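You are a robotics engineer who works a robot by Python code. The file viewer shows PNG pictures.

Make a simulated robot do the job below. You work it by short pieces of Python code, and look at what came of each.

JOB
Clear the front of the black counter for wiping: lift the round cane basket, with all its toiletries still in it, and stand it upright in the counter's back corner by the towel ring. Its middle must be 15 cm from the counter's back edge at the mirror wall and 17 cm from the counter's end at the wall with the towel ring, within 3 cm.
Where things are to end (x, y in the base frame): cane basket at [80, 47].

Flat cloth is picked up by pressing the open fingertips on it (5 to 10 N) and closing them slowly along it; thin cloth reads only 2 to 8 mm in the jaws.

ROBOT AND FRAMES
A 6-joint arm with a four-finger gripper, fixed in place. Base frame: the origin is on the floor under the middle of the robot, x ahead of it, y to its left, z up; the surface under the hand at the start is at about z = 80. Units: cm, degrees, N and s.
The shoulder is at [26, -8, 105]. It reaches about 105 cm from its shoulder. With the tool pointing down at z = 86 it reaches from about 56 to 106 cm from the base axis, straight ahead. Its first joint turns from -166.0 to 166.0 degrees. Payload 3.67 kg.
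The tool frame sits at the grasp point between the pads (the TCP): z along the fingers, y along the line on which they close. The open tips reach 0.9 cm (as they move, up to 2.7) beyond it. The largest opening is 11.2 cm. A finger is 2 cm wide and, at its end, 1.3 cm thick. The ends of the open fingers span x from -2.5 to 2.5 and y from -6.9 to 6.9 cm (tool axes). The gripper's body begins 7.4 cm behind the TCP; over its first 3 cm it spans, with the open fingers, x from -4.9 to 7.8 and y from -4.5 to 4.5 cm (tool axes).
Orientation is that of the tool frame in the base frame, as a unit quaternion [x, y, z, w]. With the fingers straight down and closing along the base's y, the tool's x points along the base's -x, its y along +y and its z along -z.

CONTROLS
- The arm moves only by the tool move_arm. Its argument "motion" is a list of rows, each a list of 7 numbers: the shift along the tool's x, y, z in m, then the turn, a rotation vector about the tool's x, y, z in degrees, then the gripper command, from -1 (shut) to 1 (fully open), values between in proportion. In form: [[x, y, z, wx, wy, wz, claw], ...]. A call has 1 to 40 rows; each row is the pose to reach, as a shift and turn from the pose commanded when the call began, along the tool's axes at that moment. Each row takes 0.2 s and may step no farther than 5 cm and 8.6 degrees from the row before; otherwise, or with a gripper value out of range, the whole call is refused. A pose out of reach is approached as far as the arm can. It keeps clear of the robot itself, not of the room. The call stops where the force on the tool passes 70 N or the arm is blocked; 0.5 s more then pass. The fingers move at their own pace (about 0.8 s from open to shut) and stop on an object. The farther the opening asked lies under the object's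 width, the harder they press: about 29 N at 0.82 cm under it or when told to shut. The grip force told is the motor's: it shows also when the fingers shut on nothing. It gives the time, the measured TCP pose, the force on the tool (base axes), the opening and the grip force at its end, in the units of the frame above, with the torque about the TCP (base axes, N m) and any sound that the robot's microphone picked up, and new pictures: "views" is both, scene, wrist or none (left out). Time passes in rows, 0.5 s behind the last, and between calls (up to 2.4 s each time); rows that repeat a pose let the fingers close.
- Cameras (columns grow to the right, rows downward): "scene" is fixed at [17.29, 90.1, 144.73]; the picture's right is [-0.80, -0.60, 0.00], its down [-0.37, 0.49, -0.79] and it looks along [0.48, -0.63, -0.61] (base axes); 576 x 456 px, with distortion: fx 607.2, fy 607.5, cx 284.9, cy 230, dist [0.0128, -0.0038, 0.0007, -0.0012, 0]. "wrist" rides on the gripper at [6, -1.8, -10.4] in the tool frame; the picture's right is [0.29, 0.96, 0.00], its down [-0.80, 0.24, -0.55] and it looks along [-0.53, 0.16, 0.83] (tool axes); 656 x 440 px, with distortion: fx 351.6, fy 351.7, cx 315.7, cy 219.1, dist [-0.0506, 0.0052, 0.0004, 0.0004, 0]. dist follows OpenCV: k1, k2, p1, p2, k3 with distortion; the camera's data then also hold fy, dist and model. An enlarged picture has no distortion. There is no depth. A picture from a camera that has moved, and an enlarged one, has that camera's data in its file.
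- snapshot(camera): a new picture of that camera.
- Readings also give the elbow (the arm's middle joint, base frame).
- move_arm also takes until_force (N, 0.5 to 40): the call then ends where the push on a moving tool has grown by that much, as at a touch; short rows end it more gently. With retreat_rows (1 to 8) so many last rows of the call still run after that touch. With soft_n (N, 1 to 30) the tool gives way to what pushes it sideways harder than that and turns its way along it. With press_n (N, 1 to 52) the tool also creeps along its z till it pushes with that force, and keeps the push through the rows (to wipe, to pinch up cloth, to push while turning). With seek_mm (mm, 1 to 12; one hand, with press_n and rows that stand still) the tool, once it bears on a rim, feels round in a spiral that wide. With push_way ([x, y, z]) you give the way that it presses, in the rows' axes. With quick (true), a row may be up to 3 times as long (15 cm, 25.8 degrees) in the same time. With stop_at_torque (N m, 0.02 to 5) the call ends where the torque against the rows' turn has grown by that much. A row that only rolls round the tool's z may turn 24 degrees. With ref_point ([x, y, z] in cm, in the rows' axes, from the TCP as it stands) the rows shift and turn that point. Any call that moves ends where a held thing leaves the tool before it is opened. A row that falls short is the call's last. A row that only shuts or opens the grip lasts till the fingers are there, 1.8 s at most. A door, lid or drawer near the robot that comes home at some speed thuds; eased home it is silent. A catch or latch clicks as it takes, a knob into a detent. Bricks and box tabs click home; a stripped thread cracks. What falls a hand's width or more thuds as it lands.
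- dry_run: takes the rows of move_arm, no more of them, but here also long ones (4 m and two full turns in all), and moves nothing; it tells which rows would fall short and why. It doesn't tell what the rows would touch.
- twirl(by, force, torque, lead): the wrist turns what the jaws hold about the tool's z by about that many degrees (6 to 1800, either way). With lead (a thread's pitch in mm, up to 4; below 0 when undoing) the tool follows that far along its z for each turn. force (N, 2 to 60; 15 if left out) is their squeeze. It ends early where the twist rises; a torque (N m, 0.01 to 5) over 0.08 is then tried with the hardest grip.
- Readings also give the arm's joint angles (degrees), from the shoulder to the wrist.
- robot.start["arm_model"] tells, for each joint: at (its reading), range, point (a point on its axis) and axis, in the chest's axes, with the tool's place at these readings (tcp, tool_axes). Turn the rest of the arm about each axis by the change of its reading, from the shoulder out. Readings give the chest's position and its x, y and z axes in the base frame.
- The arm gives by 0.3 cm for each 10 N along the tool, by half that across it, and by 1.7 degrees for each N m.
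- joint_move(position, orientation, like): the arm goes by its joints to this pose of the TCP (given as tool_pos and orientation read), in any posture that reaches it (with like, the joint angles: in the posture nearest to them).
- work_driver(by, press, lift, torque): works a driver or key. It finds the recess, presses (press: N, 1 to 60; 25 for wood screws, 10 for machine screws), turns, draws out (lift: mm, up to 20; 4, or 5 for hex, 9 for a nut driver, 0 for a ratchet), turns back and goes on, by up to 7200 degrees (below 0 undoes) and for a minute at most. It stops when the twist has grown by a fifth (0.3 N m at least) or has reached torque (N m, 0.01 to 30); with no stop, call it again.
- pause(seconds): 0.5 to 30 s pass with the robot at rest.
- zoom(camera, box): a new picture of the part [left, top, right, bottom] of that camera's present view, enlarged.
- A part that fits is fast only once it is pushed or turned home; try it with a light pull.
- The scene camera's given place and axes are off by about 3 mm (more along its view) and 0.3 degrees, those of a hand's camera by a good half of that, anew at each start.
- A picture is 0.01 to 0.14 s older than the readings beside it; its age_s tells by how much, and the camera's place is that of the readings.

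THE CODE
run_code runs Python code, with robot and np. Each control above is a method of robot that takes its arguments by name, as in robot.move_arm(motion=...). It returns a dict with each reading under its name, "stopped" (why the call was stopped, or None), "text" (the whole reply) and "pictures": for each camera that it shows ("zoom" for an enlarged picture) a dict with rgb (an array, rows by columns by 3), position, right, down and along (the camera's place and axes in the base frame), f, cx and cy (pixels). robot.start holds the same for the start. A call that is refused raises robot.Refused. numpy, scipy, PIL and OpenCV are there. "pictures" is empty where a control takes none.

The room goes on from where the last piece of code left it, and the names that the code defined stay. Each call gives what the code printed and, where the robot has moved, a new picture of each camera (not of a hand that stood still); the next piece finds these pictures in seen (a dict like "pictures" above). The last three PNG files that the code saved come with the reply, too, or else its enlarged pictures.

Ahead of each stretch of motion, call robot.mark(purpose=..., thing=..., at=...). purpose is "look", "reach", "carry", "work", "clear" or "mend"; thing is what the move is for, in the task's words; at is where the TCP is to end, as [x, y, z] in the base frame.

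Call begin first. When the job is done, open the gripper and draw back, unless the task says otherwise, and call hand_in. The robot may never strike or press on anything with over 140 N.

Request:
begin()

```text
The code runs in /workdir/runs/start0.
clock: 0.0
tool_pos: [49.65, 30.33, 104.48]
orientation: [0.001, 1.0, 0.001, -0.001]
force: [-0.4, 0.0, 0.3]
ft_torque: [0.01, -0.01, -0.01]
grip_width: 11.19
grasp_force: 0.0
joint angles: [-67.4, 9.6, 0.0, 114.7, 0.0, 55.7, 67.4]
elbow: [30.34, 2.19, 145.75]
chest position: [26.19, 0.06, 104.92]
chest axes: [[1.0, 0.0, -0.0012], [0.0, 1.0, -0.0006], [0.0012, 0.0006, 1.0]]
at 0 s; pictures: scene, wrist
```

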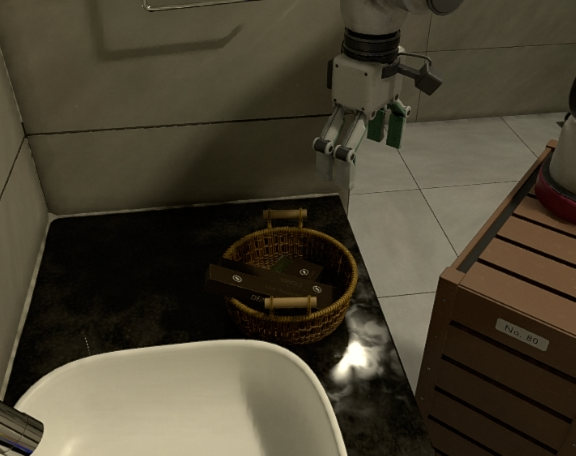

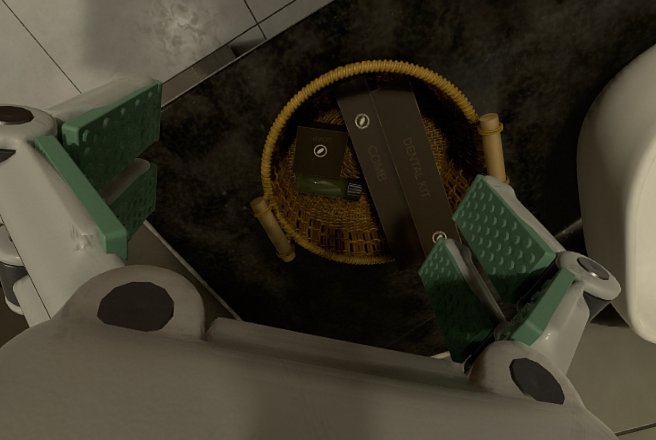

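```python
s=robot.start
print(s.keys())
for k,v in s.items():
    if k not in('pictures',): print(k,v)
for c,p in s['pictures'].items():
    print(c,{k:(v if k!='rgb' else v.shape) for k,v in p.items()})
from PIL import Image
r=robot.zoom(camera='scene',box=[190,190,380,360])
print(r['text'])
zs=r['pictures']['zoom']; print({k:(v if k!='rgb' else v.shape) for k,v in zs.items()})
r=robot.zoom(camera='wrist',box=[230,40,530,290])
zw=r['pictures']['zoom']; print({k:(v if k!='rgb' else v.shape) for k,v in zw.items()})
```

```text
dict_keys(['stopped', 'text', 'clock', 'tool_pos', 'orientation', 'force', 'ft_torque', 'grip_width', 'grasp_force', 'joint angles', 'elbow', 'chest position', 'chest axes', 'pictures', 'arm_model'])
stopped None
text clock: 0.0
tool_pos: [49.65, 30.33, 104.48]
orientation: [0.001, 1.0, 0.001, -0.001]
force: [-0.4, 0.0, 0.3]
ft_torque: [0.01, -0.01, -0.01]
grip_width: 11.19
grasp_force: 0.0
joint angles: [-67.4, 9.6, 0.0, 114.7, 0.0, 55.7, 67.4]
elbow: [30.34, 2.19, 145.75]
chest position: [26.19, 0.06, 104.92]
chest axes: [[1.0, 0.0, -0.0012], [0.0, 1.0, -0.0006], [0.0012, 0.0006, 1.0]]
clock 0.0
tool_pos [49.65, 30.33, 104.48]
orientation [0.001, 1.0, 0.001, -0.001]
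force [-0.4, 0.0, 0.3]
ft_torque [0.01, -0.01, -0.01]
grip_width 11.19
grasp_force 0.0
joint angles [-67.4, 9.6, 0.0, 114.7, 0.0, 55.7, 67.4]
elbow [30.34, 2.19, 145.75]
chest position [26.19, 0.06, 104.92]
chest axes [[1.0, 0.0, -0.0012], [0.0, 1.0, -0.0006], [0.0012, 0.0006, 1.0]]
arm_model {'at': [-67.44, 9.65, 0.0, 114.69, 0.01, 55.66, 67.41], 'range': [[-164.0, 164.0], [-84.0, 118.0], [0.0, 0.0], [2.0, 147.0], [-164.0, 164.0], [-115.0, 115.0], [-172.0, 172.0]], 'point': [[-0.11, -8.05, -14.9], [-0.13, -8.06, 0.1], [0.67, -6.1, 12.65], [4.06, 2.13, 41.24], [8.74, 13.39, 37.78], [23.23, 30.25, 23.38], [23.24, 30.25, 16.38]], 'axis': [[0.0012, 0.0006, -1.0], [-0.9235, 0.3837, -0.0009], [0.0, 0.0, 0.0], [-0.9235, 0.3837, -0.0009], [0.3175, 0.7629, -0.5632], [-0.9234, 0.3838, -0.0008], [0.0012, 0.0007, -1.0]], 'slides': [False, False, False, False, False, False, False], 'tcp': [23.26, 30.26, -0.27], 'tool_axes': [[-1.0, -0.0005, -0.0012], [-0.0005, 1.0, 0.0007], [0.0012, 0.0007, -1.0]]}
scene {'position': array([ 17.29,  90.1 , 144.73]), 'right': array([-0.7991, -0.6011,  0.    ]), 'down': array([-0.3671,  0.488 , -0.7919]), 'along': array([ 0.476 , -0.6328, -0.6107]), 'f': 607.2, 'cx': 284.9, 'cy': 230.0, 'fy': 607.5, 'dist': array([ 0.0128, -0.0038,  0.0007, -0.0012,  0.    ]), 'model': 'radial', 'age_s': 0.044, 'rgb': (456, 576, 3)}
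wrist {'position': array([ 43.42,  28.49, 114.85]), 'right': array([-2.876e-01,  9.578e-01,  3.000e-04]), 'down': array([0.7977, 0.2394, 0.5535]), 'along': array([ 0.53  ,  0.1594, -0.8328]), 'f': 351.6, 'cx': 315.7, 'cy': 219.1, 'fy': 351.7, 'dist': array([-0.0506,  0.0052,  0.0004,  0.0004,  0.    ]), 'model': 'radial', 'age_s': 0.039, 'rgb': (440, 656, 3)}
2.68 times; it has an f, cx and cy of its own
{'position': array([ 17.29,  90.1 , 144.73]), 'right': array([-0.7991, -0.6011,  0.    ]), 'down': array([-0.3671,  0.488 , -0.7919]), 'along': array([ 0.476 , -0.6328, -0.6107]), 'f': 1625.0, 'cx': 287.5, 'cy': 106.9, 'age_s': 0.044, 'rgb': (454, 576, 3)}
{'position': array([ 43.42,  28.49, 114.85]), 'right': array([-2.876e-01,  9.578e-01,  3.000e-04]), 'down': array([0.7977, 0.2394, 0.5535]), 'along': array([ 0.53  ,  0.1594, -0.8328]), 'f': 606.4, 'cx': 212.4, 'cy': 318.9, 'age_s': 0.039, 'rgb': (444, 656, 3)}
at 0 s; pictures: 002_zoom.png, 003_zoom.png
```

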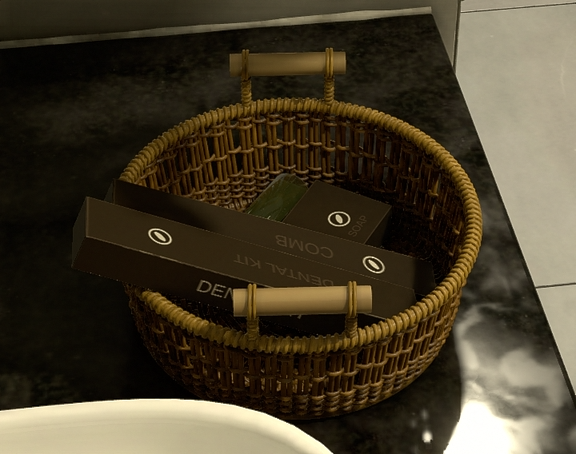

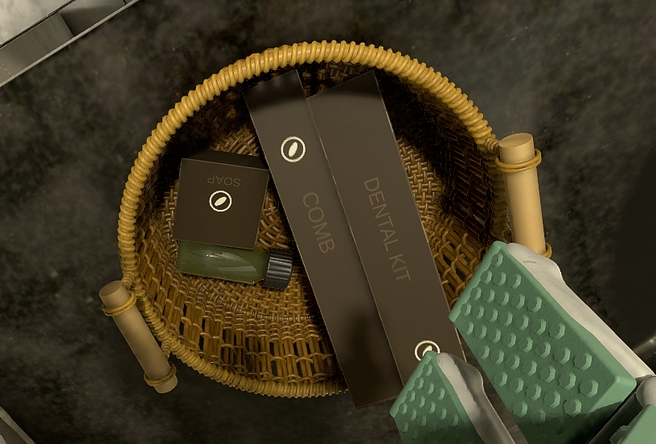

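```python
import cv2
from scipy.spatial.transform import Rotation as Rot
def ray(p,u,v):
    fx=p['f'];fy=p.get('fy',fx)
    if 'dist' in p:
        K=np.array([[fx,0,p['cx']],[0,fy,p['cy']],[0,0,1.]])
        x,y=cv2.undistortPoints(np.array([[[u,v]]],float),K,np.array(p['dist'],float))[0,0]
    else: x,y=(u-p['cx'])/fx,(v-p['cy'])/fy
    d=x*np.array(p['right'])+y*np.array(p['down'])+np.array(p['along'])
    return np.array(p['position'],float),d/np.linalg.norm(d)
def onz(p,u,v,z):
    o,d=ray(p,u,v); return o+d*(z-o[2])/d[2]
def tri(*obs):
    A=np.zeros((3,3));b=np.zeros(3);R=[]
    for p,u,v in obs:
        o,d=ray(p,u,v);M=np.eye(3)-np.outer(d,d);A+=M;b+=M@o;R.append((o,M))
    x=np.linalg.solve(A,b)
    return x.round(2),[round(float(np.linalg.norm(M@(x-o))),2) for o,M in R]
def proj(p,X):
    X=np.atleast_2d(X)-np.array(p['position'])
    c=np.stack([X@np.array(p['right']),X@np.array(p['down']),X@np.array(p['along'])],1)
    fx=p['f'];fy=p.get('fy',fx)
    K=np.array([[fx,0,p['cx']],[0,fy,p['cy']],[0,0,1.]])
    return cv2.projectPoints(c,np.zeros(3),np.zeros(3),K,np.array(p.get('dist',np.zeros(5)),float))[0][:,0]
S0=s['pictures']['scene'];W0=s['pictures']['wrist']
print('far handle -x end',tri((zs,346,63),(zw,112,292)))
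print('far handle +x end',tri((zs,230,64),(zw,165,387)))
print('near handle -x end',tri((zs,371,299),(zw,516,143)))
print('soap logo',tri((zs,339,218),(zw,220,201)))
print('comb logo',tri((zs,373,265),(zw,293,149)))
print('dental logo',tri((zs,160,237),(zw,427,352)))
for n,(u,v) in dict(corner=(51,217),frontend=(339,196),front2=(432,452),back2=(5,398)).items():
    print(n,onz(S0,u,v,80).round(1))
Image.fromarray(S0['rgb']).resize((1152,912),Image.LANCZOS).point(lambda x:255*(x/255)**0.6).save('s.png')
Image.fromarray(W0['rgb']).resize((1312,880),Image.LANCZOS).point(lambda x:255*(x/255)**0.6).save('w.png')
```

```text
far handle -x end (array([59.42, 28.23, 90.01]), [0.25, 0.25])
far handle +x end (array([64.73, 32.15, 89.79]), [0.33, 0.33])
near handle -x end (array([47.53, 42.91, 89.88]), [0.23, 0.23])
soap logo (array([56.34, 32.8 , 83.08]), [0.36, 0.36])
comb logo (array([52.18, 35.49, 83.85]), [0.34, 0.34])
dental logo (array([58.95, 45.07, 89.06]), [0.32, 0.32])
corner [103.5  45.1  80. ]
frontend [65.9  8.5 80. ]
front2 [28.  46.9 80. ]
back2 [75.2 72.7 80. ]
at 0 s; pictures: s.png, w.png
```

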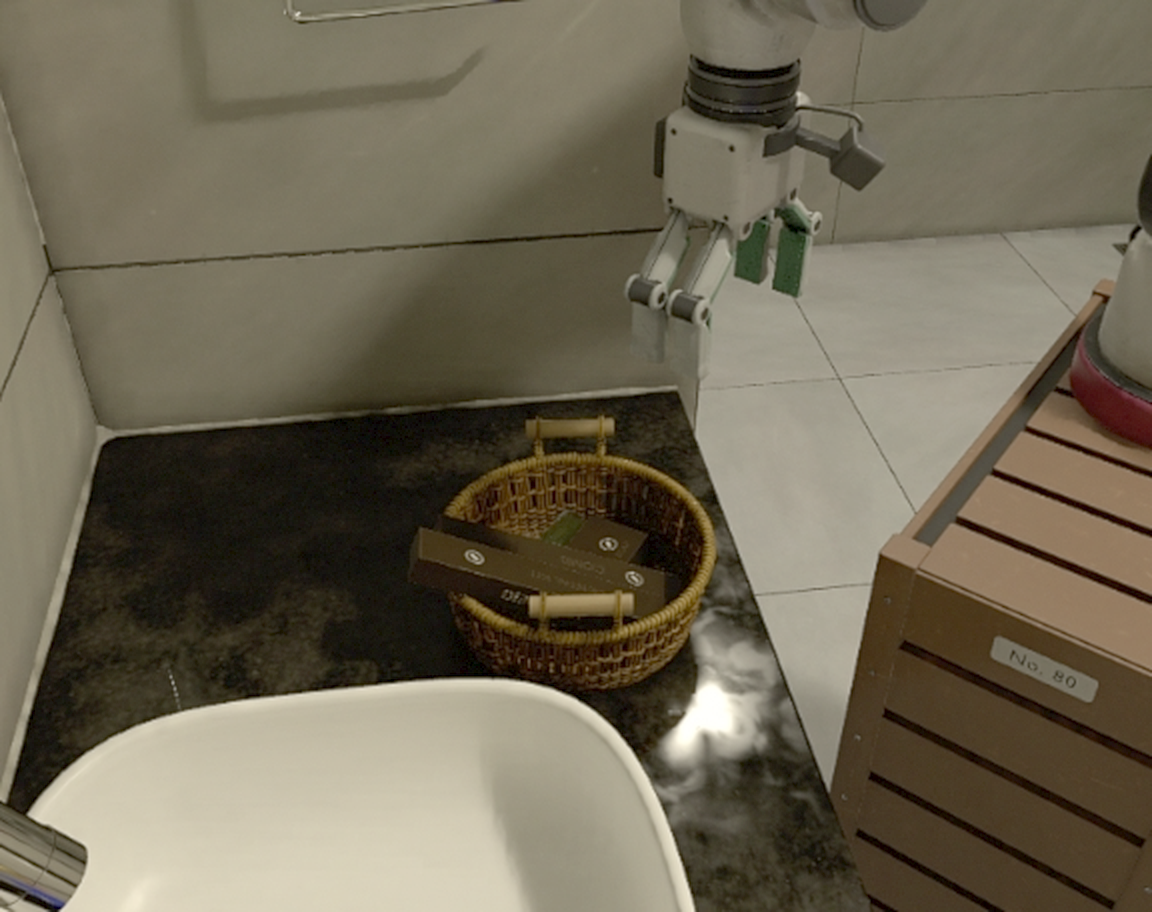

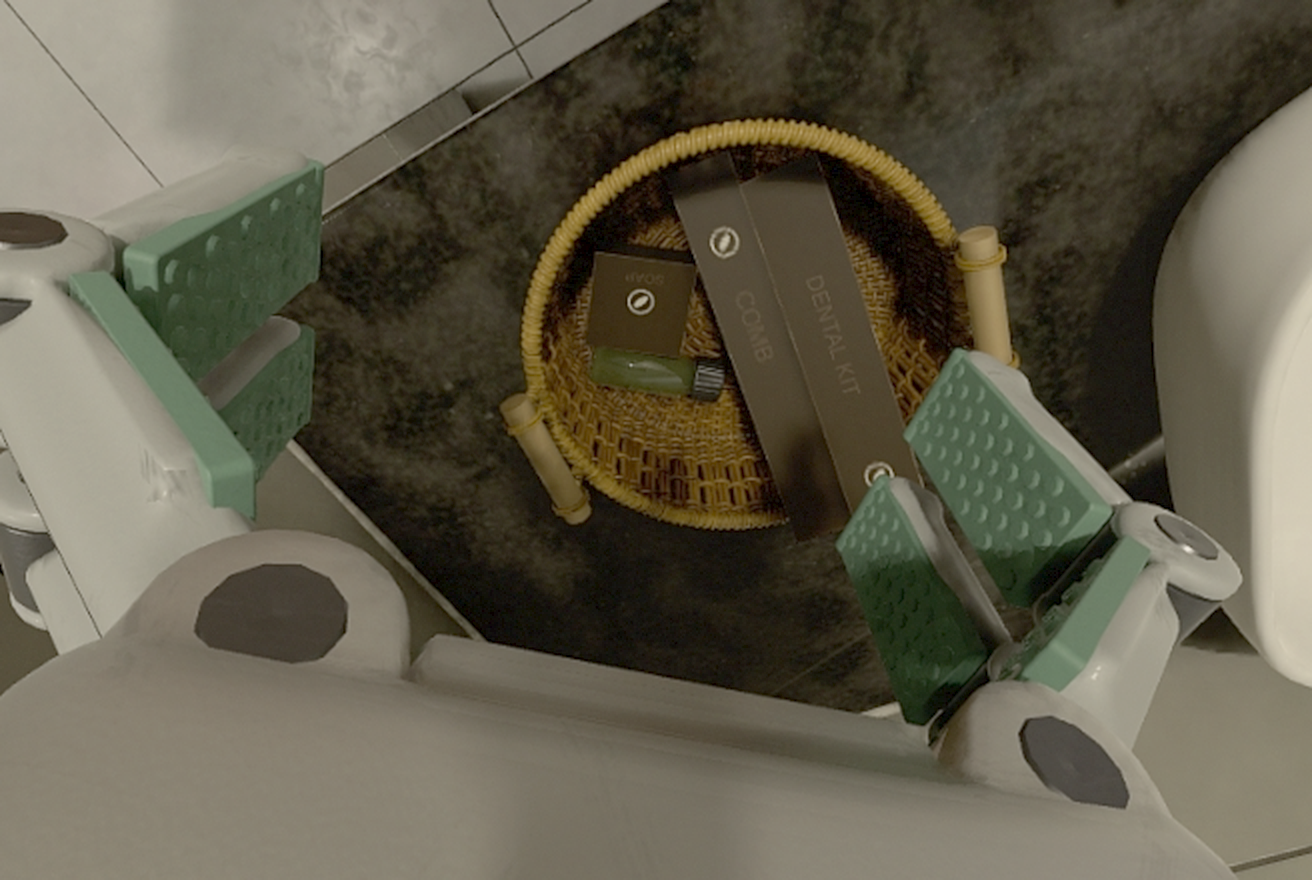

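```python
from scipy.optimize import least_squares
rs=[(290,105),(230,114),(180,133),(140,160),(350,112),(400,129),(440,157),(466,195),(473,235),(460,272),(430,305),(390,328),(300,345),(220,336),(175,315),(148,296)]
rw=[(340,51),(280,58),(220,82),(170,122),(140,170),(127,225),(130,275),(195,360),(250,383),(310,390),(400,62),(450,92),(485,135)]
def res(q):
    out=[]
    for p,pts,off in((zs,rs,np.zeros(2)),(zw,rw,np.zeros(2))):
        for u,v in pts:
            X=onz(p,u,v,q[2]); out.append(np.hypot(X[0]-q[0],X[1]-q[1])-q[3])
    return out
f=least_squares(res,[56,37,87,9]);print(f.x,np.round(f.fun,2))
for p,pts in((zs,rs),(zw,rw)):
  for z in (86.5,87,87.5,88):
    P=np.array([onz(p,u,v,z) for u,v in pts])
    g=least_squares(lambda q:np.hypot(P[:,0]-q[0],P[:,1]-q[1])-q[2],[56,37,9]);print(z,g.x.round(2),g.fun.std().round(3))
C=f.x[:2]
def pol(X): d=X[:2]-C; return X.round(1),round(float(np.hypot(*d)),1),round(float(np.degrees(np.arctan2(d[1],d[0]))%360))
for n,(u,v,z) in dict(soap1=(181,158,83.1),soap2=(268,169,83.1),soap3=(173,240,83.1),soap4=(255,250,83.1),comb1=(245,92,82.6),comb2=(297,69,82.6),dent1=(307,97,83.3),dent2=(374,69,83.3),combtop=(357,408,90)).items():
    print(n,pol(onz(zw,u,v,z)))
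z1=robot.zoom(camera='scene',box=[280,230,375,350])['pictures']['zoom']
z2=robot.zoom(camera='wrist',box=[250,50,420,200])['pictures']['zoom']
z3=robot.zoom(camera='scene',box=[195,240,310,350])['pictures']['zoom']
def show(p,name,g=0.6,k=1.5):
    im=Image.fromarray(p['rgb']);im.resize((int(im.width*k),int(im.height*k)),Image.LANCZOS).point(lambda x:255*(x/255)**g).save(name)
show(z1,'a.png');show(z2,'b.png');show(z3,'c.png')
```

```text
[55.92933618 37.60835779 87.03011667  9.55896888] [ 0.27  0.26  0.35  0.55  0.06 -0.05 -0.22 -0.36 -0.34 -0.34 -0.28 -0.21
 -0.15  0.11  0.11  0.22  0.26  0.23  0.25  0.25  0.15 -0.   -0.04 -0.45
 -0.63 -0.54  0.26  0.18  0.1 ]
86.5 [56.67 37.24  9.69] 0.052
87 [56.33 37.69  9.61] 0.052
87.5 [56.   38.15  9.53] 0.051
88 [55.66 38.6   9.44] 0.051
86.5 [55.76 37.57  9.59] 0.049
87 [55.54 37.41  9.42] 0.048
87.5 [55.33 37.25  9.25] 0.047
88 [55.11 37.09  9.08] 0.046
soap1 (array([54.2, 30. , 83.1]), 7.8, 257)
soap2 (array([53.5, 34.6, 83.1]), 3.9, 230)
soap3 (array([59. , 30.8, 83.1]), 7.5, 295)
soap4 (array([58.3, 35.6, 83.1]), 3.1, 319)
comb1 (array([50.1, 32.3, 82.6]), 7.9, 223)
comb2 (array([48.3, 34.4, 82.6]), 8.3, 203)
dent1 (array([49.3, 35.2, 83.3]), 7.0, 200)
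dent2 (array([47.1, 37.9, 83.3]), 8.8, 178)
combtop (array([62.6, 42.5, 90. ]), 8.2, 36)
at 0 s; pictures: a.png, b.png, c.png
```

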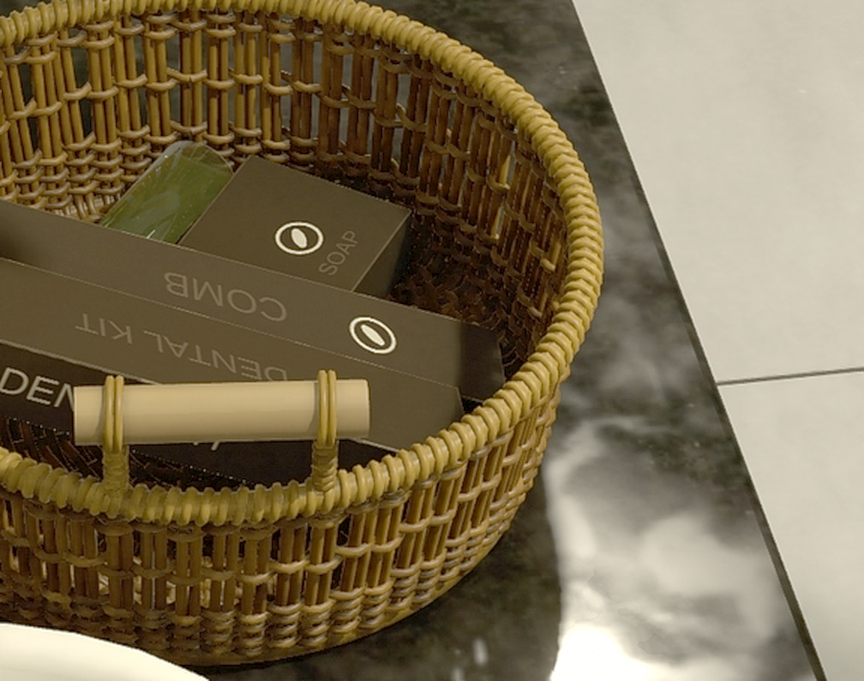

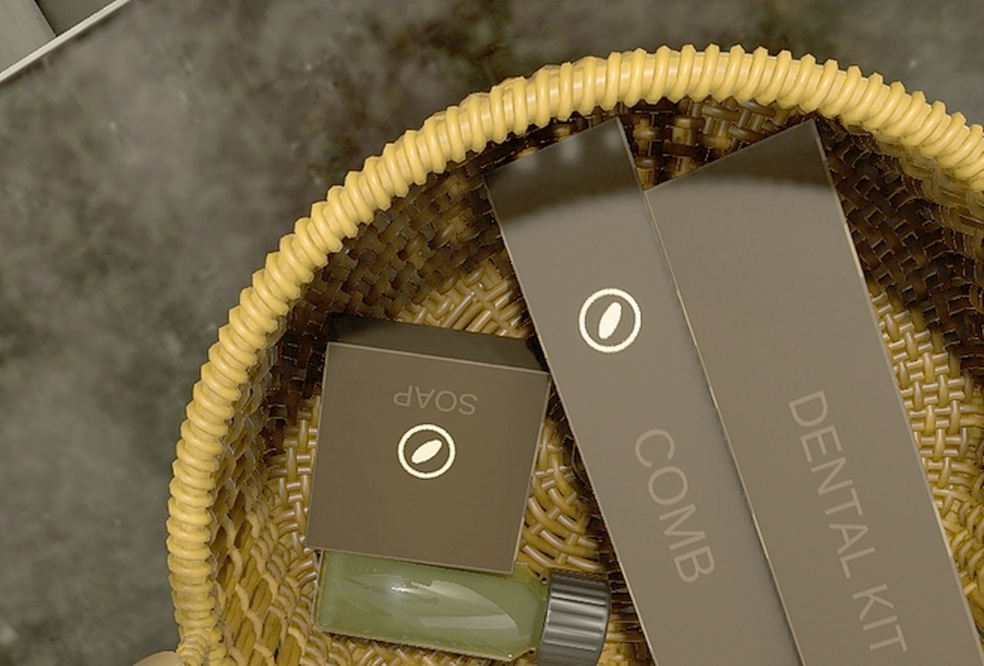

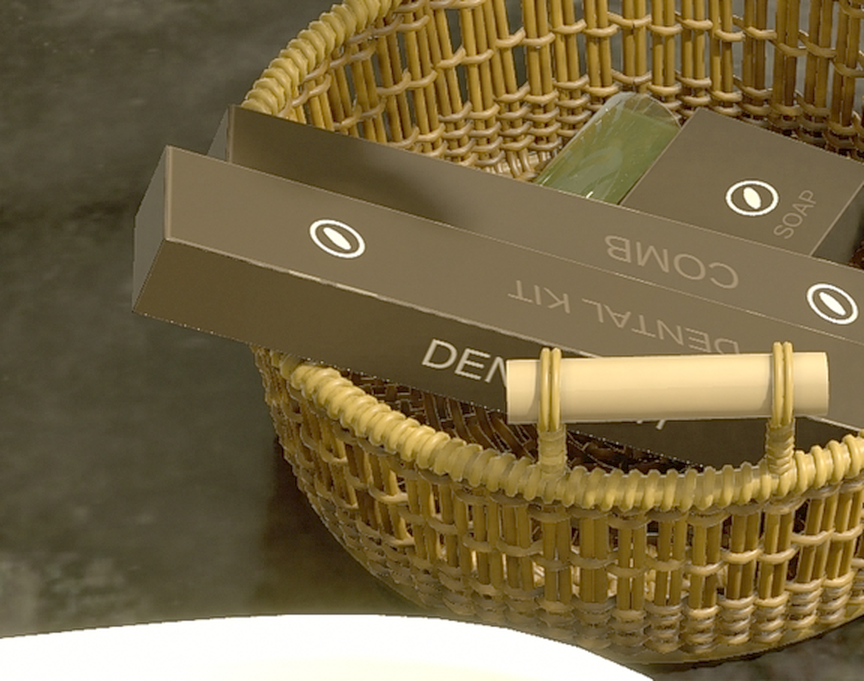

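```python
k=1/1.5
def T(a,b): 
    X,e=tri((z1,a[0]*k,a[1]*k),(z2,b[0]*k,b[1]*k)); return pol(X),e
print('soap c',T((411,209),(329,343)))
print('soap c',T((248,155),(306,549)))
print('comb c',T((498,336),(484,177)))
print('dent c',T((457,386),(646,191)))
Cs=np.array([56.33,37.69])
for u,v in [(200,667),(300,659),(400,622),(470,572),(520,505),(548,440)]:
    o,d=ray(z1,u*k,v*k)
    print((u,v),[ (z,round(float(np.hypot(*(onz(z1,u*k,v*k,z)[:2]-Cs))),2)) for z in (80,80.5,81,82,83,84,85)])
for u,v in [(255,360),(275,440),(320,530),(380,592)]:
    print((u,v),[ (z,round(float(np.hypot(*(onz(z3,u*k,v*k,z)[:2]-Cs))),2)) for z in (80,80.5,81,82,83,84,85)])
# counter front edge in both
for z in (79.5,80,80.5):
    a=onz(S0,339,196,z);b=onz(S0,432,452,z);d=(b-a)/np.linalg.norm(b-a)
    print(z,[round(float(np.cross(d,onz(W0,u,v,z)-a)[2]),2) for u,v in((332,1),(165,107))])
z4=robot.zoom(camera='scene',box=[290,20,460,200])['pictures']['zoom'];show(z4,'a.png')
z5=robot.zoom(camera='scene',box=[0,0,300,240])['pictures']['zoom'];show(z5,'b.png')
```

```text
soap c ((array([54.6, 30.1, 83.2]), 7.6, 260), [0.34, 0.34])
soap c ((array([59.5, 30.9, 83. ]), 7.6, 298), [0.36, 0.36])
comb c ((array([50.4, 32.3, 82.5]), 7.7, 224), [0.24, 0.24])
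dent c ((array([49.6, 35.3, 83.5]), 6.7, 200), [0.32, 0.32])
(200, 667) [(80, 8.24), (80.5, 8.68), (81, 9.12), (82, 10.0), (83, 10.88), (84, 11.77), (85, 12.65)]
(300, 659) [(80, 8.34), (80.5, 8.75), (81, 9.18), (82, 10.03), (83, 10.88), (84, 11.74), (85, 12.6)]
(400, 622) [(80, 8.37), (80.5, 8.72), (81, 9.08), (82, 9.82), (83, 10.58), (84, 11.37), (85, 12.17)]
(470, 572) [(80, 8.48), (80.5, 8.72), (81, 8.99), (82, 9.56), (83, 10.19), (84, 10.86), (85, 11.57)]
(520, 505) [(80, 8.67), (80.5, 8.78), (81, 8.91), (82, 9.24), (83, 9.66), (84, 10.16), (85, 10.72)]
(548, 440) [(80, 9.14), (80.5, 9.11), (81, 9.1), (82, 9.17), (83, 9.34), (84, 9.63), (85, 10.0)]
(255, 360) [(80, 9.72), (80.5, 9.57), (81, 9.46), (82, 9.31), (83, 9.28), (84, 9.36), (85, 9.56)]
(275, 440) [(80, 8.96), (80.5, 8.97), (81, 9.01), (82, 9.17), (83, 9.44), (84, 9.79), (85, 10.24)]
(320, 530) [(80, 8.64), (80.5, 8.82), (81, 9.03), (82, 9.5), (83, 10.04), (84, 10.64), (85, 11.29)]
(380, 592) [(80, 8.57), (80.5, 8.87), (81, 9.18), (82, 9.84), (83, 10.53), (84, 11.26), (85, 12.02)]
79.5 [0.43, 0.15]
80 [0.63, 0.35]
80.5 [0.82, 0.55]
at 0 s; pictures: a.png, b.png
```

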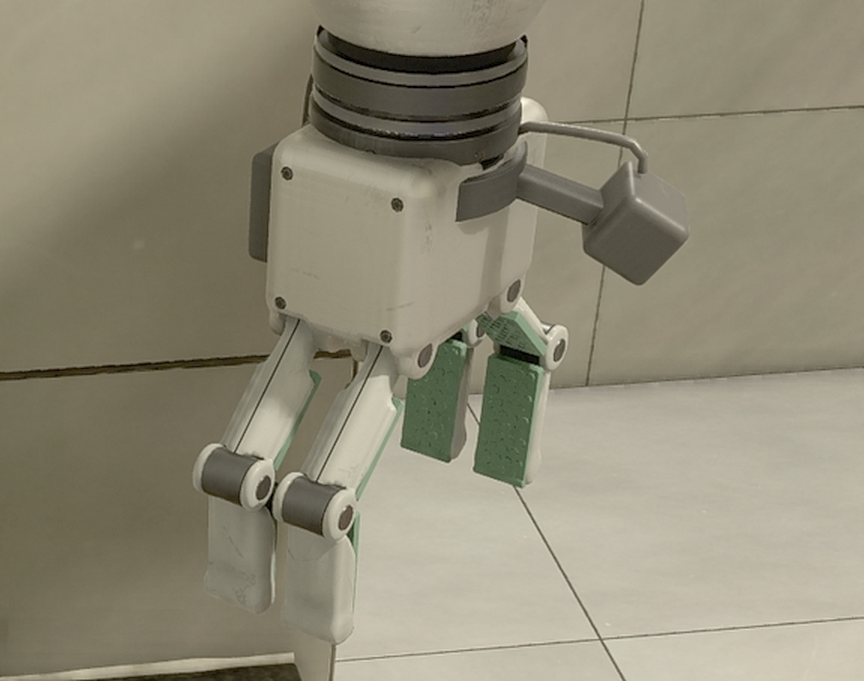

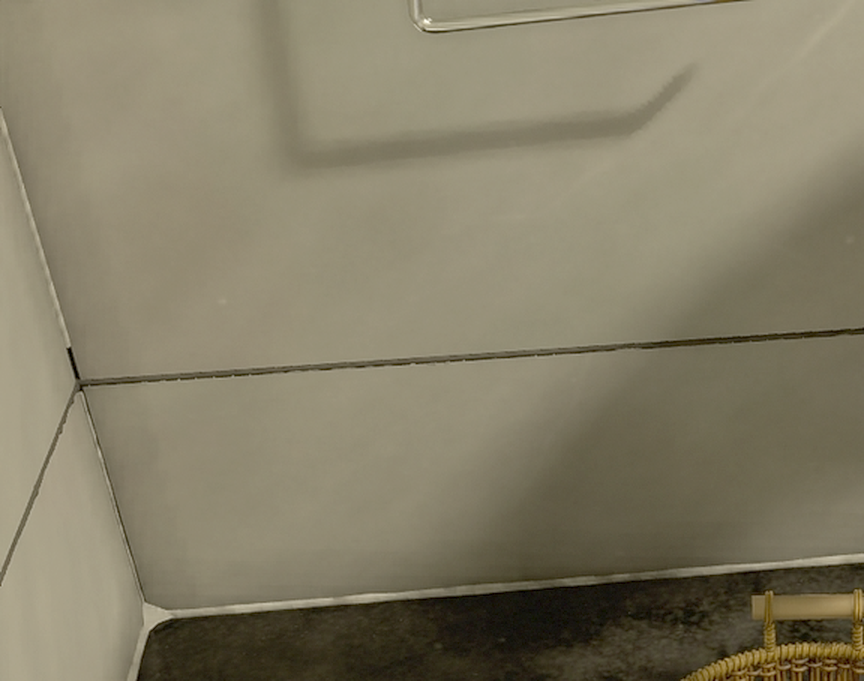

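```python
from scipy.spatial.transform import Slerp
cmd={'p':np.array(s['tool_pos'],float),'R':Rot.from_quat(s['orientation']),'g':1.0}
def rows_of(poses):
    Ri=cmd['R'].inv()
    return [list(map(float,np.r_[Ri.apply(p-cmd['p'])/100,(Ri*R).as_rotvec(degrees=True),g])) for p,R,g in poses]
def ease(t): return t*t*(3-2*t)
def seg(p1,R1,g1,n,start=None):
    p0,R0,g0=start or (cmd['p'],cmd['R'],cmd['g'])
    sl=Slerp([0,1],Rot.concatenate([R0,R1]))
    return [(p0+(p1-p0)*ease(t),sl(ease(t)),g0+(g1-g0)*min(1,t*1.3)) for t in np.arange(1,n+1)/n]
def go(poses,**kw):
    r=robot.move_arm(motion=rows_of(poses),**kw)
    if r['stopped']: cmd.update(p=np.array(r['tool_pos'],float),R=Rot.from_quat(r['orientation']),g=poses[-1][2])
    else: cmd.update(p=poses[-1][0],R=poses[-1][1],g=poses[-1][2])
    print(r['text']);return r
def grasp_pose(C,Rr,zr,ang,tilt,depth):
    inn=-np.array([np.cos(np.radians(ang)),np.sin(np.radians(ang)),0]);t=np.radians(tilt);up=np.array([0,0,1.])
    z=-up*np.cos(t)+inn*np.sin(t);y=inn*np.cos(t)+up*np.sin(t)
    R=Rot.from_matrix(np.stack([np.cross(y,z),y,z],1))
    return np.r_[C,zr]-inn*Rr+z*depth,R
C=np.array([55.75,37.5])
G,RG=grasp_pose(C,9.5,86.9,234,8,0.6)
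pre=G-RG.apply([0,0,7.0])
print(G,pre,RG.as_quat())
D=np.r_[np.array([80.3,46.9])-C,0]
print(robot.dry_run(motion=rows_of([(pre,RG,-.4),(G,RG,-.4),(G+[0,0,5],RG,-1),(G+D+[0,0,5],RG,-1),(G+D,RG,-1),(G+D+[-4,-4,16],RG,-1)]))['text'])
n=np.array([-0.698,0.717,0]);o,d=ray(S0,148,9)
for off in(3,5,7):
    t=(off-(o-np.array([65.9,8.5,80]))@n)/(d@n);print(off,(o+t*d).round(1))
```

```text
[50.21512244 29.8818946  86.30583916] [49.64249517 29.09374077 93.23771564] [0.30826424 0.94873979 0.06634235 0.02155594]
every row is in reach
3 [ 85.5  31.8 116.8]
5 [ 84.   33.1 117.4]
7 [ 82.4  34.4 118. ]
at 0 s; pictures: scene, wrist
```

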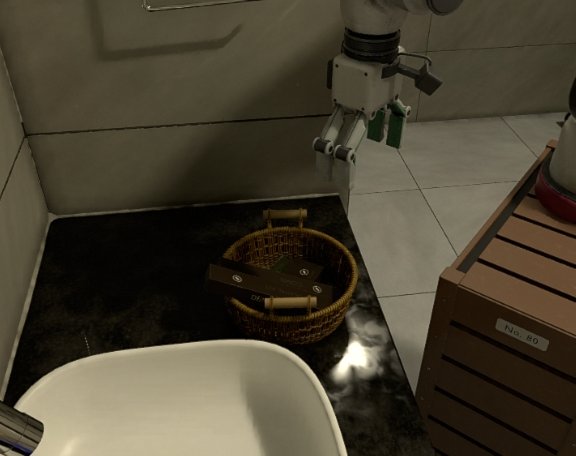

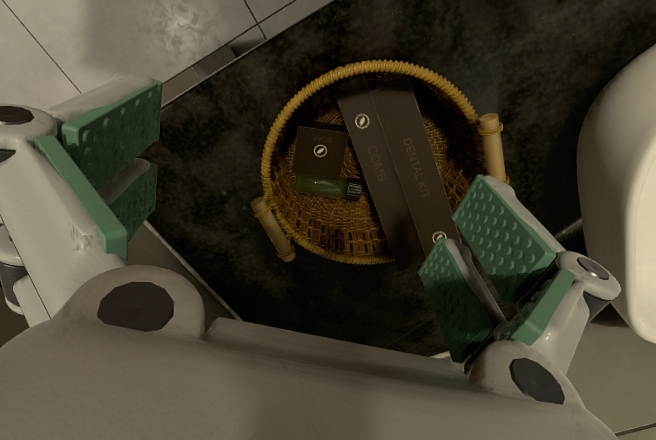

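```python
robot.mark(purpose='reach',thing='cane basket',at=G.round(1).tolist())
r=go(seg(pre,RG,-0.4,9),views='both')
W1=r['pictures']['wrist'];S1=r['pictures']['scene']
def overlay(p,name,C,zr,Rr,extra=(),k=2):
    im=cv2.resize((255*(p['rgb']/255)**0.6).astype(np.uint8),None,fx=k,fy=k,interpolation=cv2.INTER_CUBIC)
    a=np.radians(np.arange(0,360,5));P=np.stack([C[0]+Rr*np.cos(a),C[1]+Rr*np.sin(a),zr+0*a],1)
    for u,v in proj(p,P):
        if abs(u)<3000 and abs(v)<3000: cv2.circle(im,(int((u+.5)*k),int((v+.5)*k)),2,(255,0,0),-1)
    for X in extra:
        u,v=proj(p,X)[0];cv2.circle(im,(int((u+.5)*k),int((v+.5)*k)),4,(0,100,255),-1)
    Image.fromarray(im).save(name)
overlay(W1,'w.png',C,86.9,9.5,[G]);overlay(S1,'s.png',C,86.9,9.5,[G])
```

```text
clock: 3.0
tool_pos: [49.41, 28.95, 93.37]
orientation: [0.307, 0.949, 0.064, 0.02]
force: [-0.6, 0.3, -0.3]
ft_torque: [0.02, 0.0, -0.02]
grip_width: 3.33
grasp_force: 0.2
joint angles: [-67.9, 14.5, 0.0, 130.2, -4.1, 27.8, 107.4]
elbow: [31.39, 5.63, 145.11]
joints allow a turn about the tool's z of: [60.0, -280.0]
chest position: [26.19, 0.05, 104.92]
chest axes: [[1.0, 0.0, -0.0012], [0.0, 1.0, -0.0005], [0.0012, 0.0005, 1.0]]
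at 3 s; pictures: scene, wrist, w.png, s.png
```

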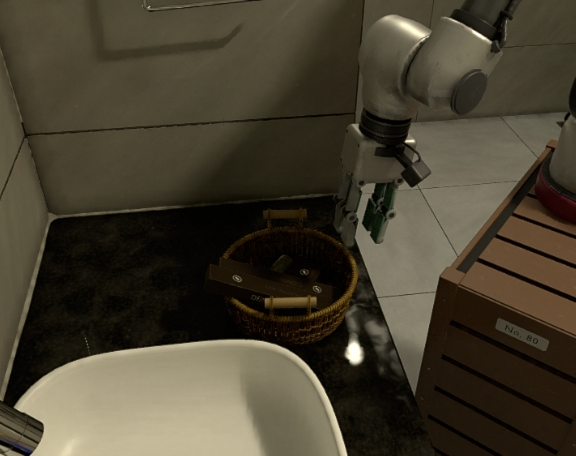

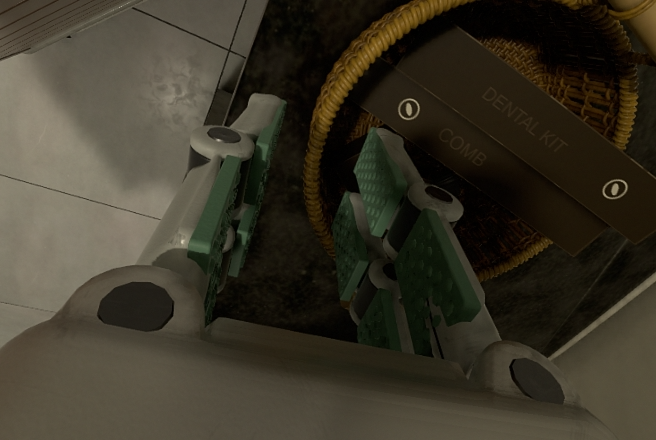

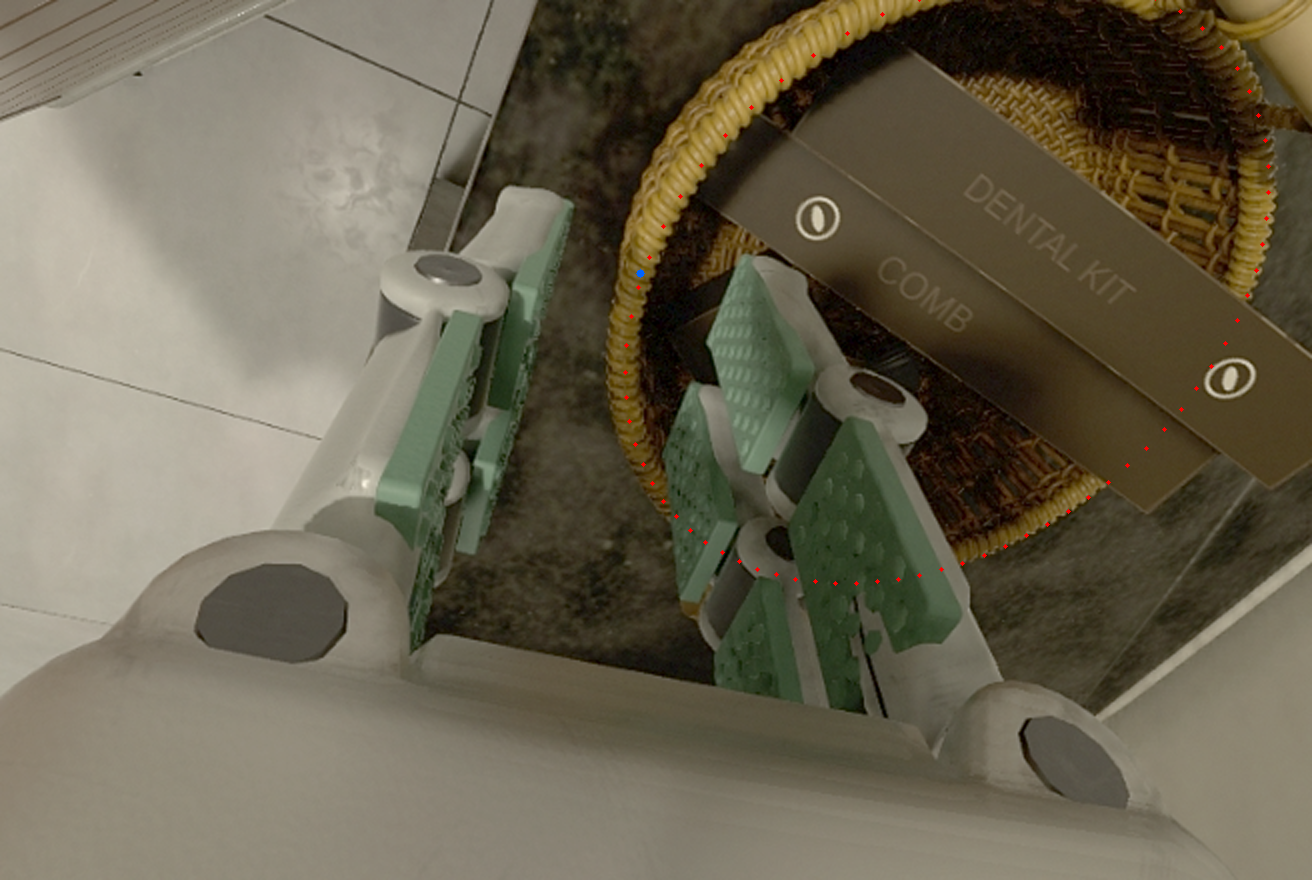

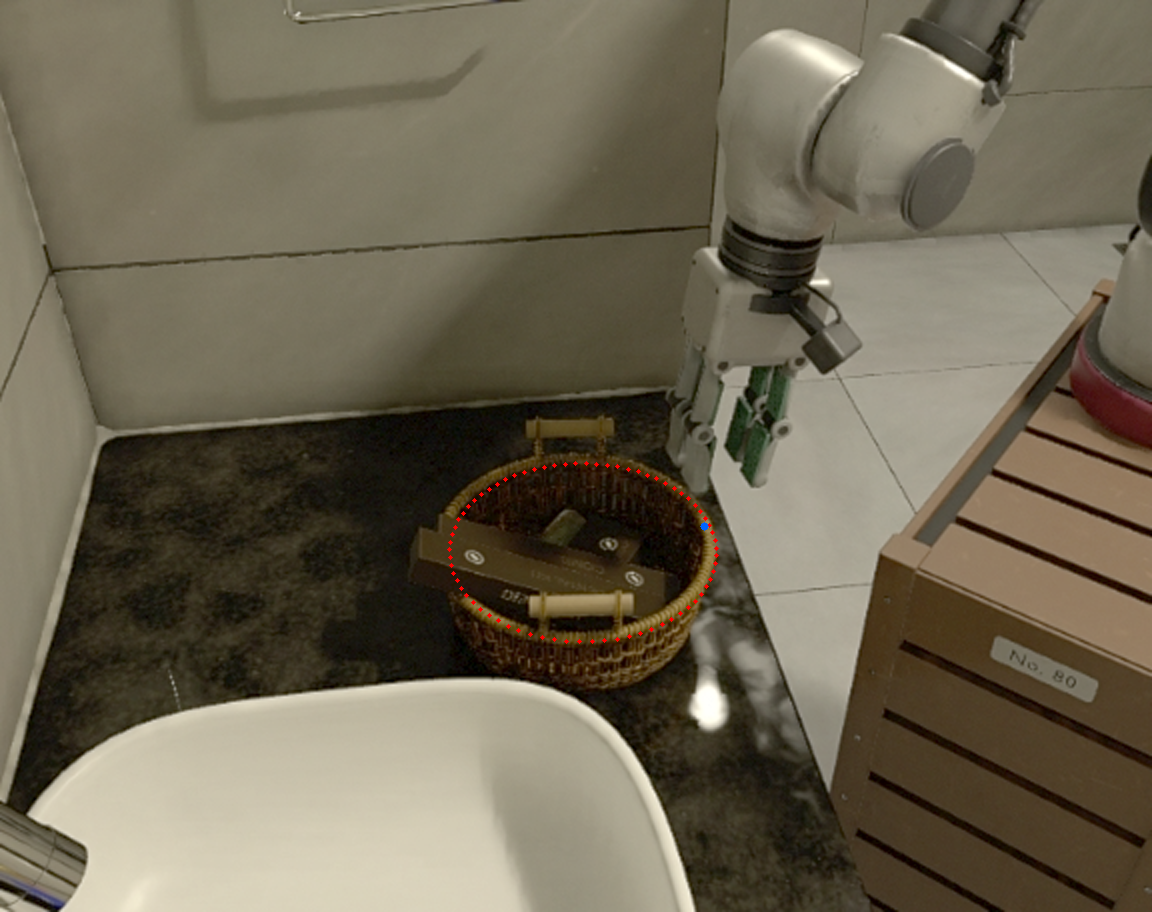

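```python
r1=[(u/2,v/2) for u,v in [(850,15),(790,57),(735,107),(688,168),(652,235),(631,300),(627,370),(640,440),(660,490),(985,545),(1040,520),(1085,492),(1245,270),(1257,210),(1255,160)]]
def res(q):
    out=[]
    for p,pts in((W1,r1),(zw,rw)):
        for u,v in pts:
            X=onz(p,u,v,q[2]); out.append(np.hypot(X[0]-q[0],X[1]-q[1])-q[3])
    return out
f=least_squares(res,[56,37,87,9]);print(f.x,np.round(f.fun,2))
print('comb logo',tri((W1,408.7,108.8),(zw,293,149)))
print('dental logo',tri((W1,614.7,189),(zw,427,352)))
```

```text
[55.7730478  37.58420318 86.47673882  9.59176989] [ 0.11  0.08  0.08  0.03  0.   -0.02 -0.13 -0.17 -0.02 -0.03  0.09  0.16
 -0.06 -0.08 -0.15 -0.02 -0.06 -0.02  0.05  0.03  0.    0.1  -0.02 -0.09
  0.05  0.03  0.02  0.04]
comb logo (array([52.09, 35.58, 82.93]), [0.01, 0.01])
dental logo (array([58.98, 45.36, 88.39]), [0.01, 0.01])
at 3 s; pictures: none, as the robot has not moved
```

```python
C=np.array([55.8,37.6])
G,RG=grasp_pose(C,9.4,86.6,234,8,0.7)
robot.mark(purpose='reach',thing='cane basket',at=G.round(1).tolist())
r=go(seg(G,RG,-0.4,7),until_force=4,views='none')
print(G)
show(robot.zoom(camera='scene',box=[270,190,410,330])['pictures']['zoom'],'a.png')
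show(robot.zoom(camera='wrist',box=[170,0,500,300])['pictures']['zoom'],'b.png')
```

```text
clock: 6.5
tool_pos: [49.96, 29.88, 85.86]
orientation: [0.307, 0.949, 0.064, 0.02]
force: [0.2, 0.3, -0.4]
ft_torque: [-0.02, 0.03, 0.0]
grip_width: 3.33
grasp_force: 0.1
joint angles: [-67.4, 24.8, 0.0, 131.2, -6.5, 16.6, 109.4]
elbow: [34.07, 11.71, 141.87]
joints allow a turn about the tool's z of: [60.0, -280.0]
chest position: [26.19, 0.08, 104.92]
chest axes: [[1.0, 0.0, -0.0013], [0.0, 1.0, -0.0007], [0.0013, 0.0007, 1.0]]
[50.33208136 30.07405564 85.90681235]
at 6 s; pictures: scene, wrist, a.png, b.png
```

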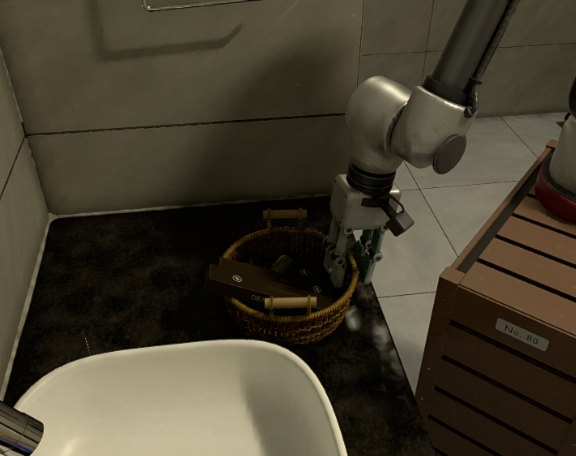

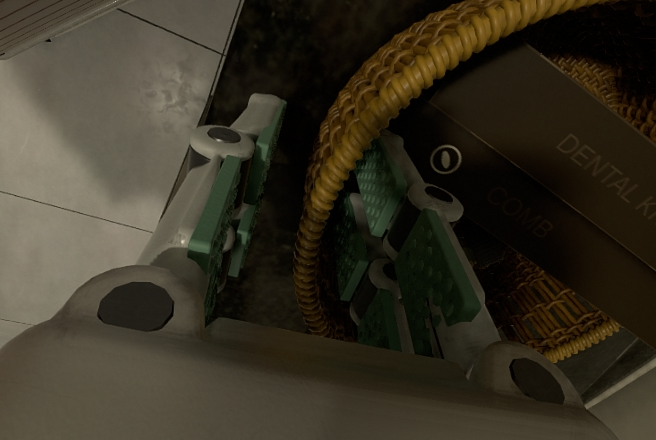

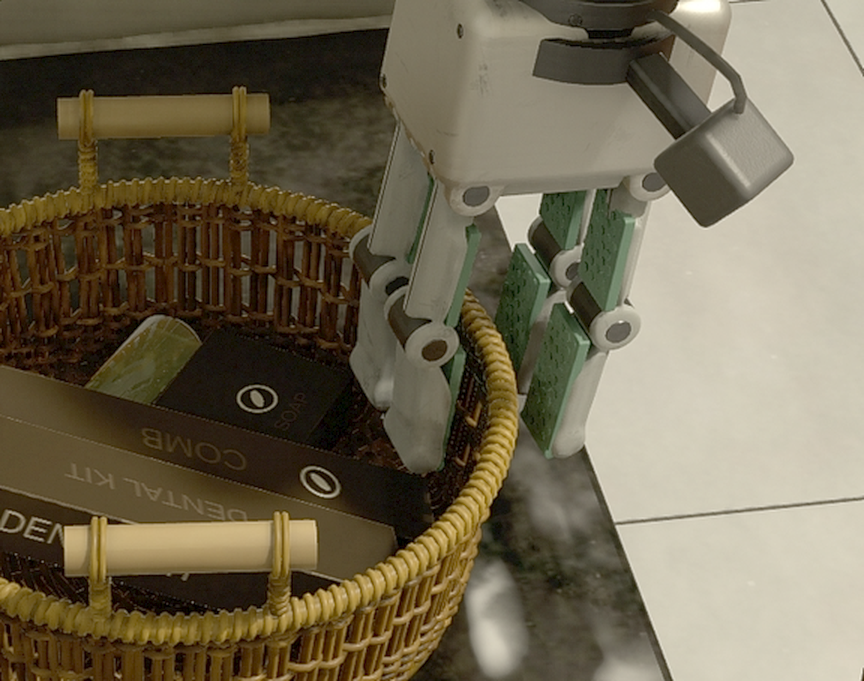

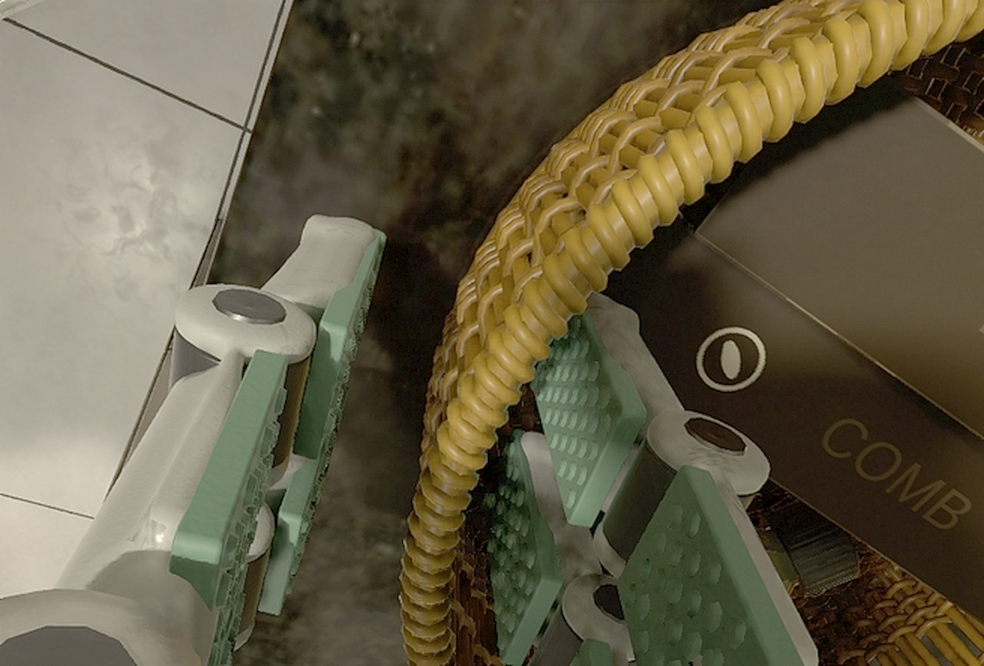

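```python
G2=G+np.array([0.24,0.25,0.05])
robot.mark(purpose='reach',thing='cane basket',at=G.round(1).tolist())
r=go([(G+(G2-G)*0.6,RG,-0.55),(G2,RG,-0.7),(G2,RG,-0.85),(G2,RG,-1),(G2,RG,-1)],views='none')
show(robot.zoom(camera='scene',box=[190,170,410,360])['pictures']['zoom'],'a.png')
show(robot.zoom(camera='wrist',box=[170,0,500,300])['pictures']['zoom'],'b.png')
```

```text
clock: 8.3
tool_pos: [50.42, 30.32, 86.1]
orientation: [0.307, 0.949, 0.07, 0.022]
force: [1.4, 1.5, 1.3]
mean force: [-0.08, -0.1, 0.91]
ft_torque: [0.27, -0.3, -0.05]
grip_width: 1.14
grasp_force: 26.1
joint angles: [-67.4, 24.7, 0.0, 131.1, -7.2, 16.0, 110.1]
elbow: [34.07, 11.71, 141.87]
joints allow a turn about the tool's z of: [60.0, -280.0]
chest position: [26.19, 0.08, 104.92]
chest axes: [[1.0, 0.0, -0.0013], [0.0, 1.0, -0.0007], [0.0013, 0.0007, 1.0]]
at 8 s; pictures: scene, wrist, a.png, b.png
```

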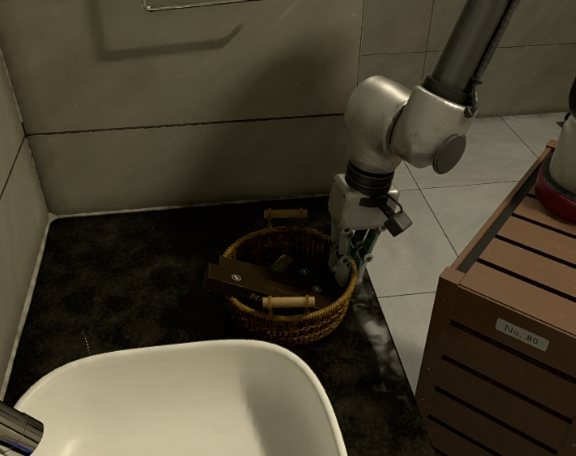

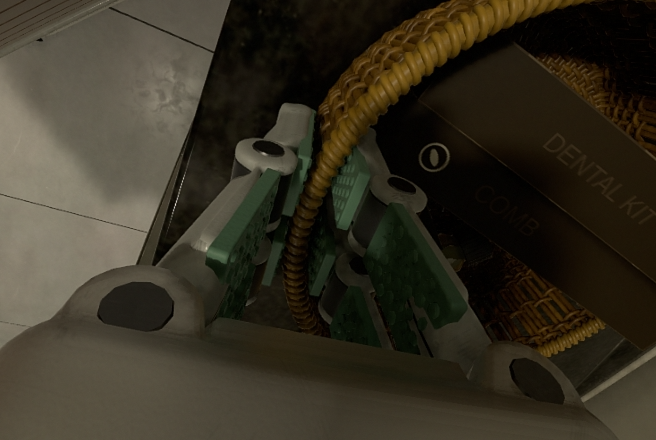

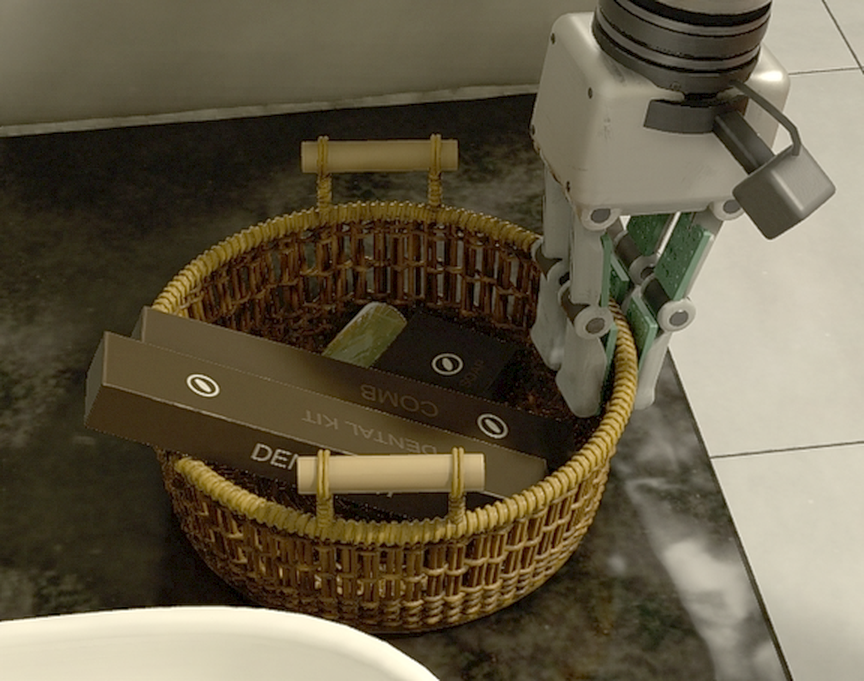

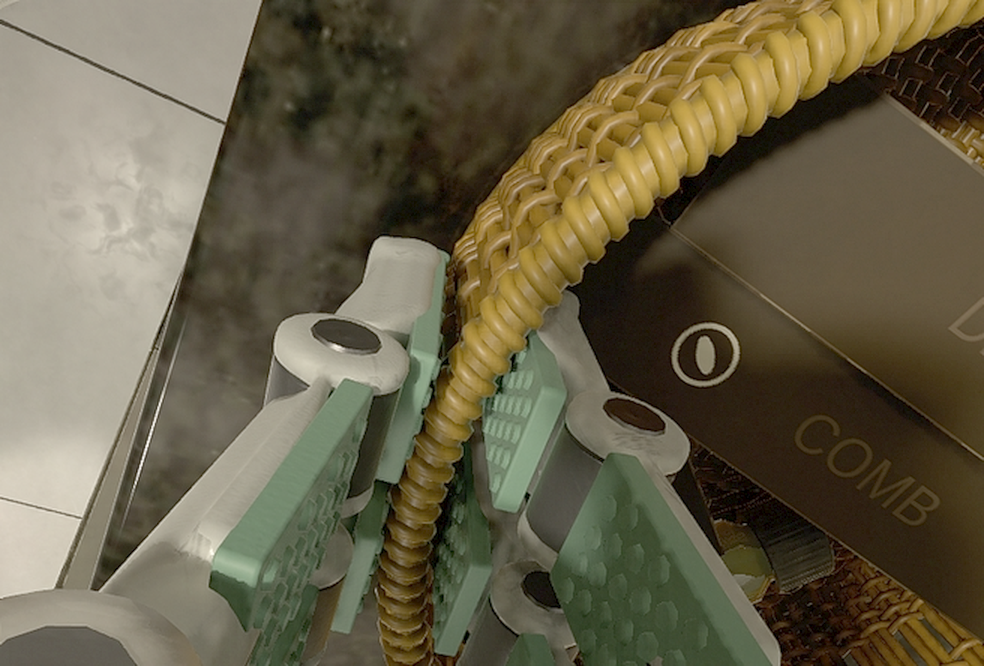

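```python
inn=-np.array([np.cos(np.radians(234)),np.sin(np.radians(234)),0]);ax=np.cross(inn,[0,0,1.])
RL=Rot.from_rotvec(ax*3,degrees=True)*RG
D=np.r_[np.array([80.2,46.9])-C,0]
robot.mark(purpose='carry',thing='cane basket',at=(G+D).round(1).tolist())
r=go(seg(G2+[0.4,0,4.0],RL,-1,7),views='both')
W2=r['pictures']['wrist']
z6=robot.zoom(camera='scene',box=[180,160,400,350])['pictures']['zoom'];show(z6,'a.png')
```

```text
clock: 10.3
tool_pos: [50.66, 30.22, 89.97]
orientation: [0.306, 0.947, 0.089, 0.03]
force: [0.0, 0.8, 0.3]
ft_torque: [-0.02, 0.01, 0.01]
grip_width: 0.02
grasp_force: 20.4
joint angles: [-67.3, 19.2, 0.0, 131.6, -8.2, 18.8, 110.7]
elbow: [33.0, 8.5, 143.74]
joints allow a turn about the tool's z of: [60.0, -280.0]
chest position: [26.19, 0.07, 104.92]
chest axes: [[1.0, 0.0, -0.0012], [0.0, 1.0, -0.0006], [0.0012, 0.0006, 1.0]]
stopped in row 7: the held thing left the tool; the commanded pose is now the measured one
at 10 s; pictures: scene, wrist, a.png
```

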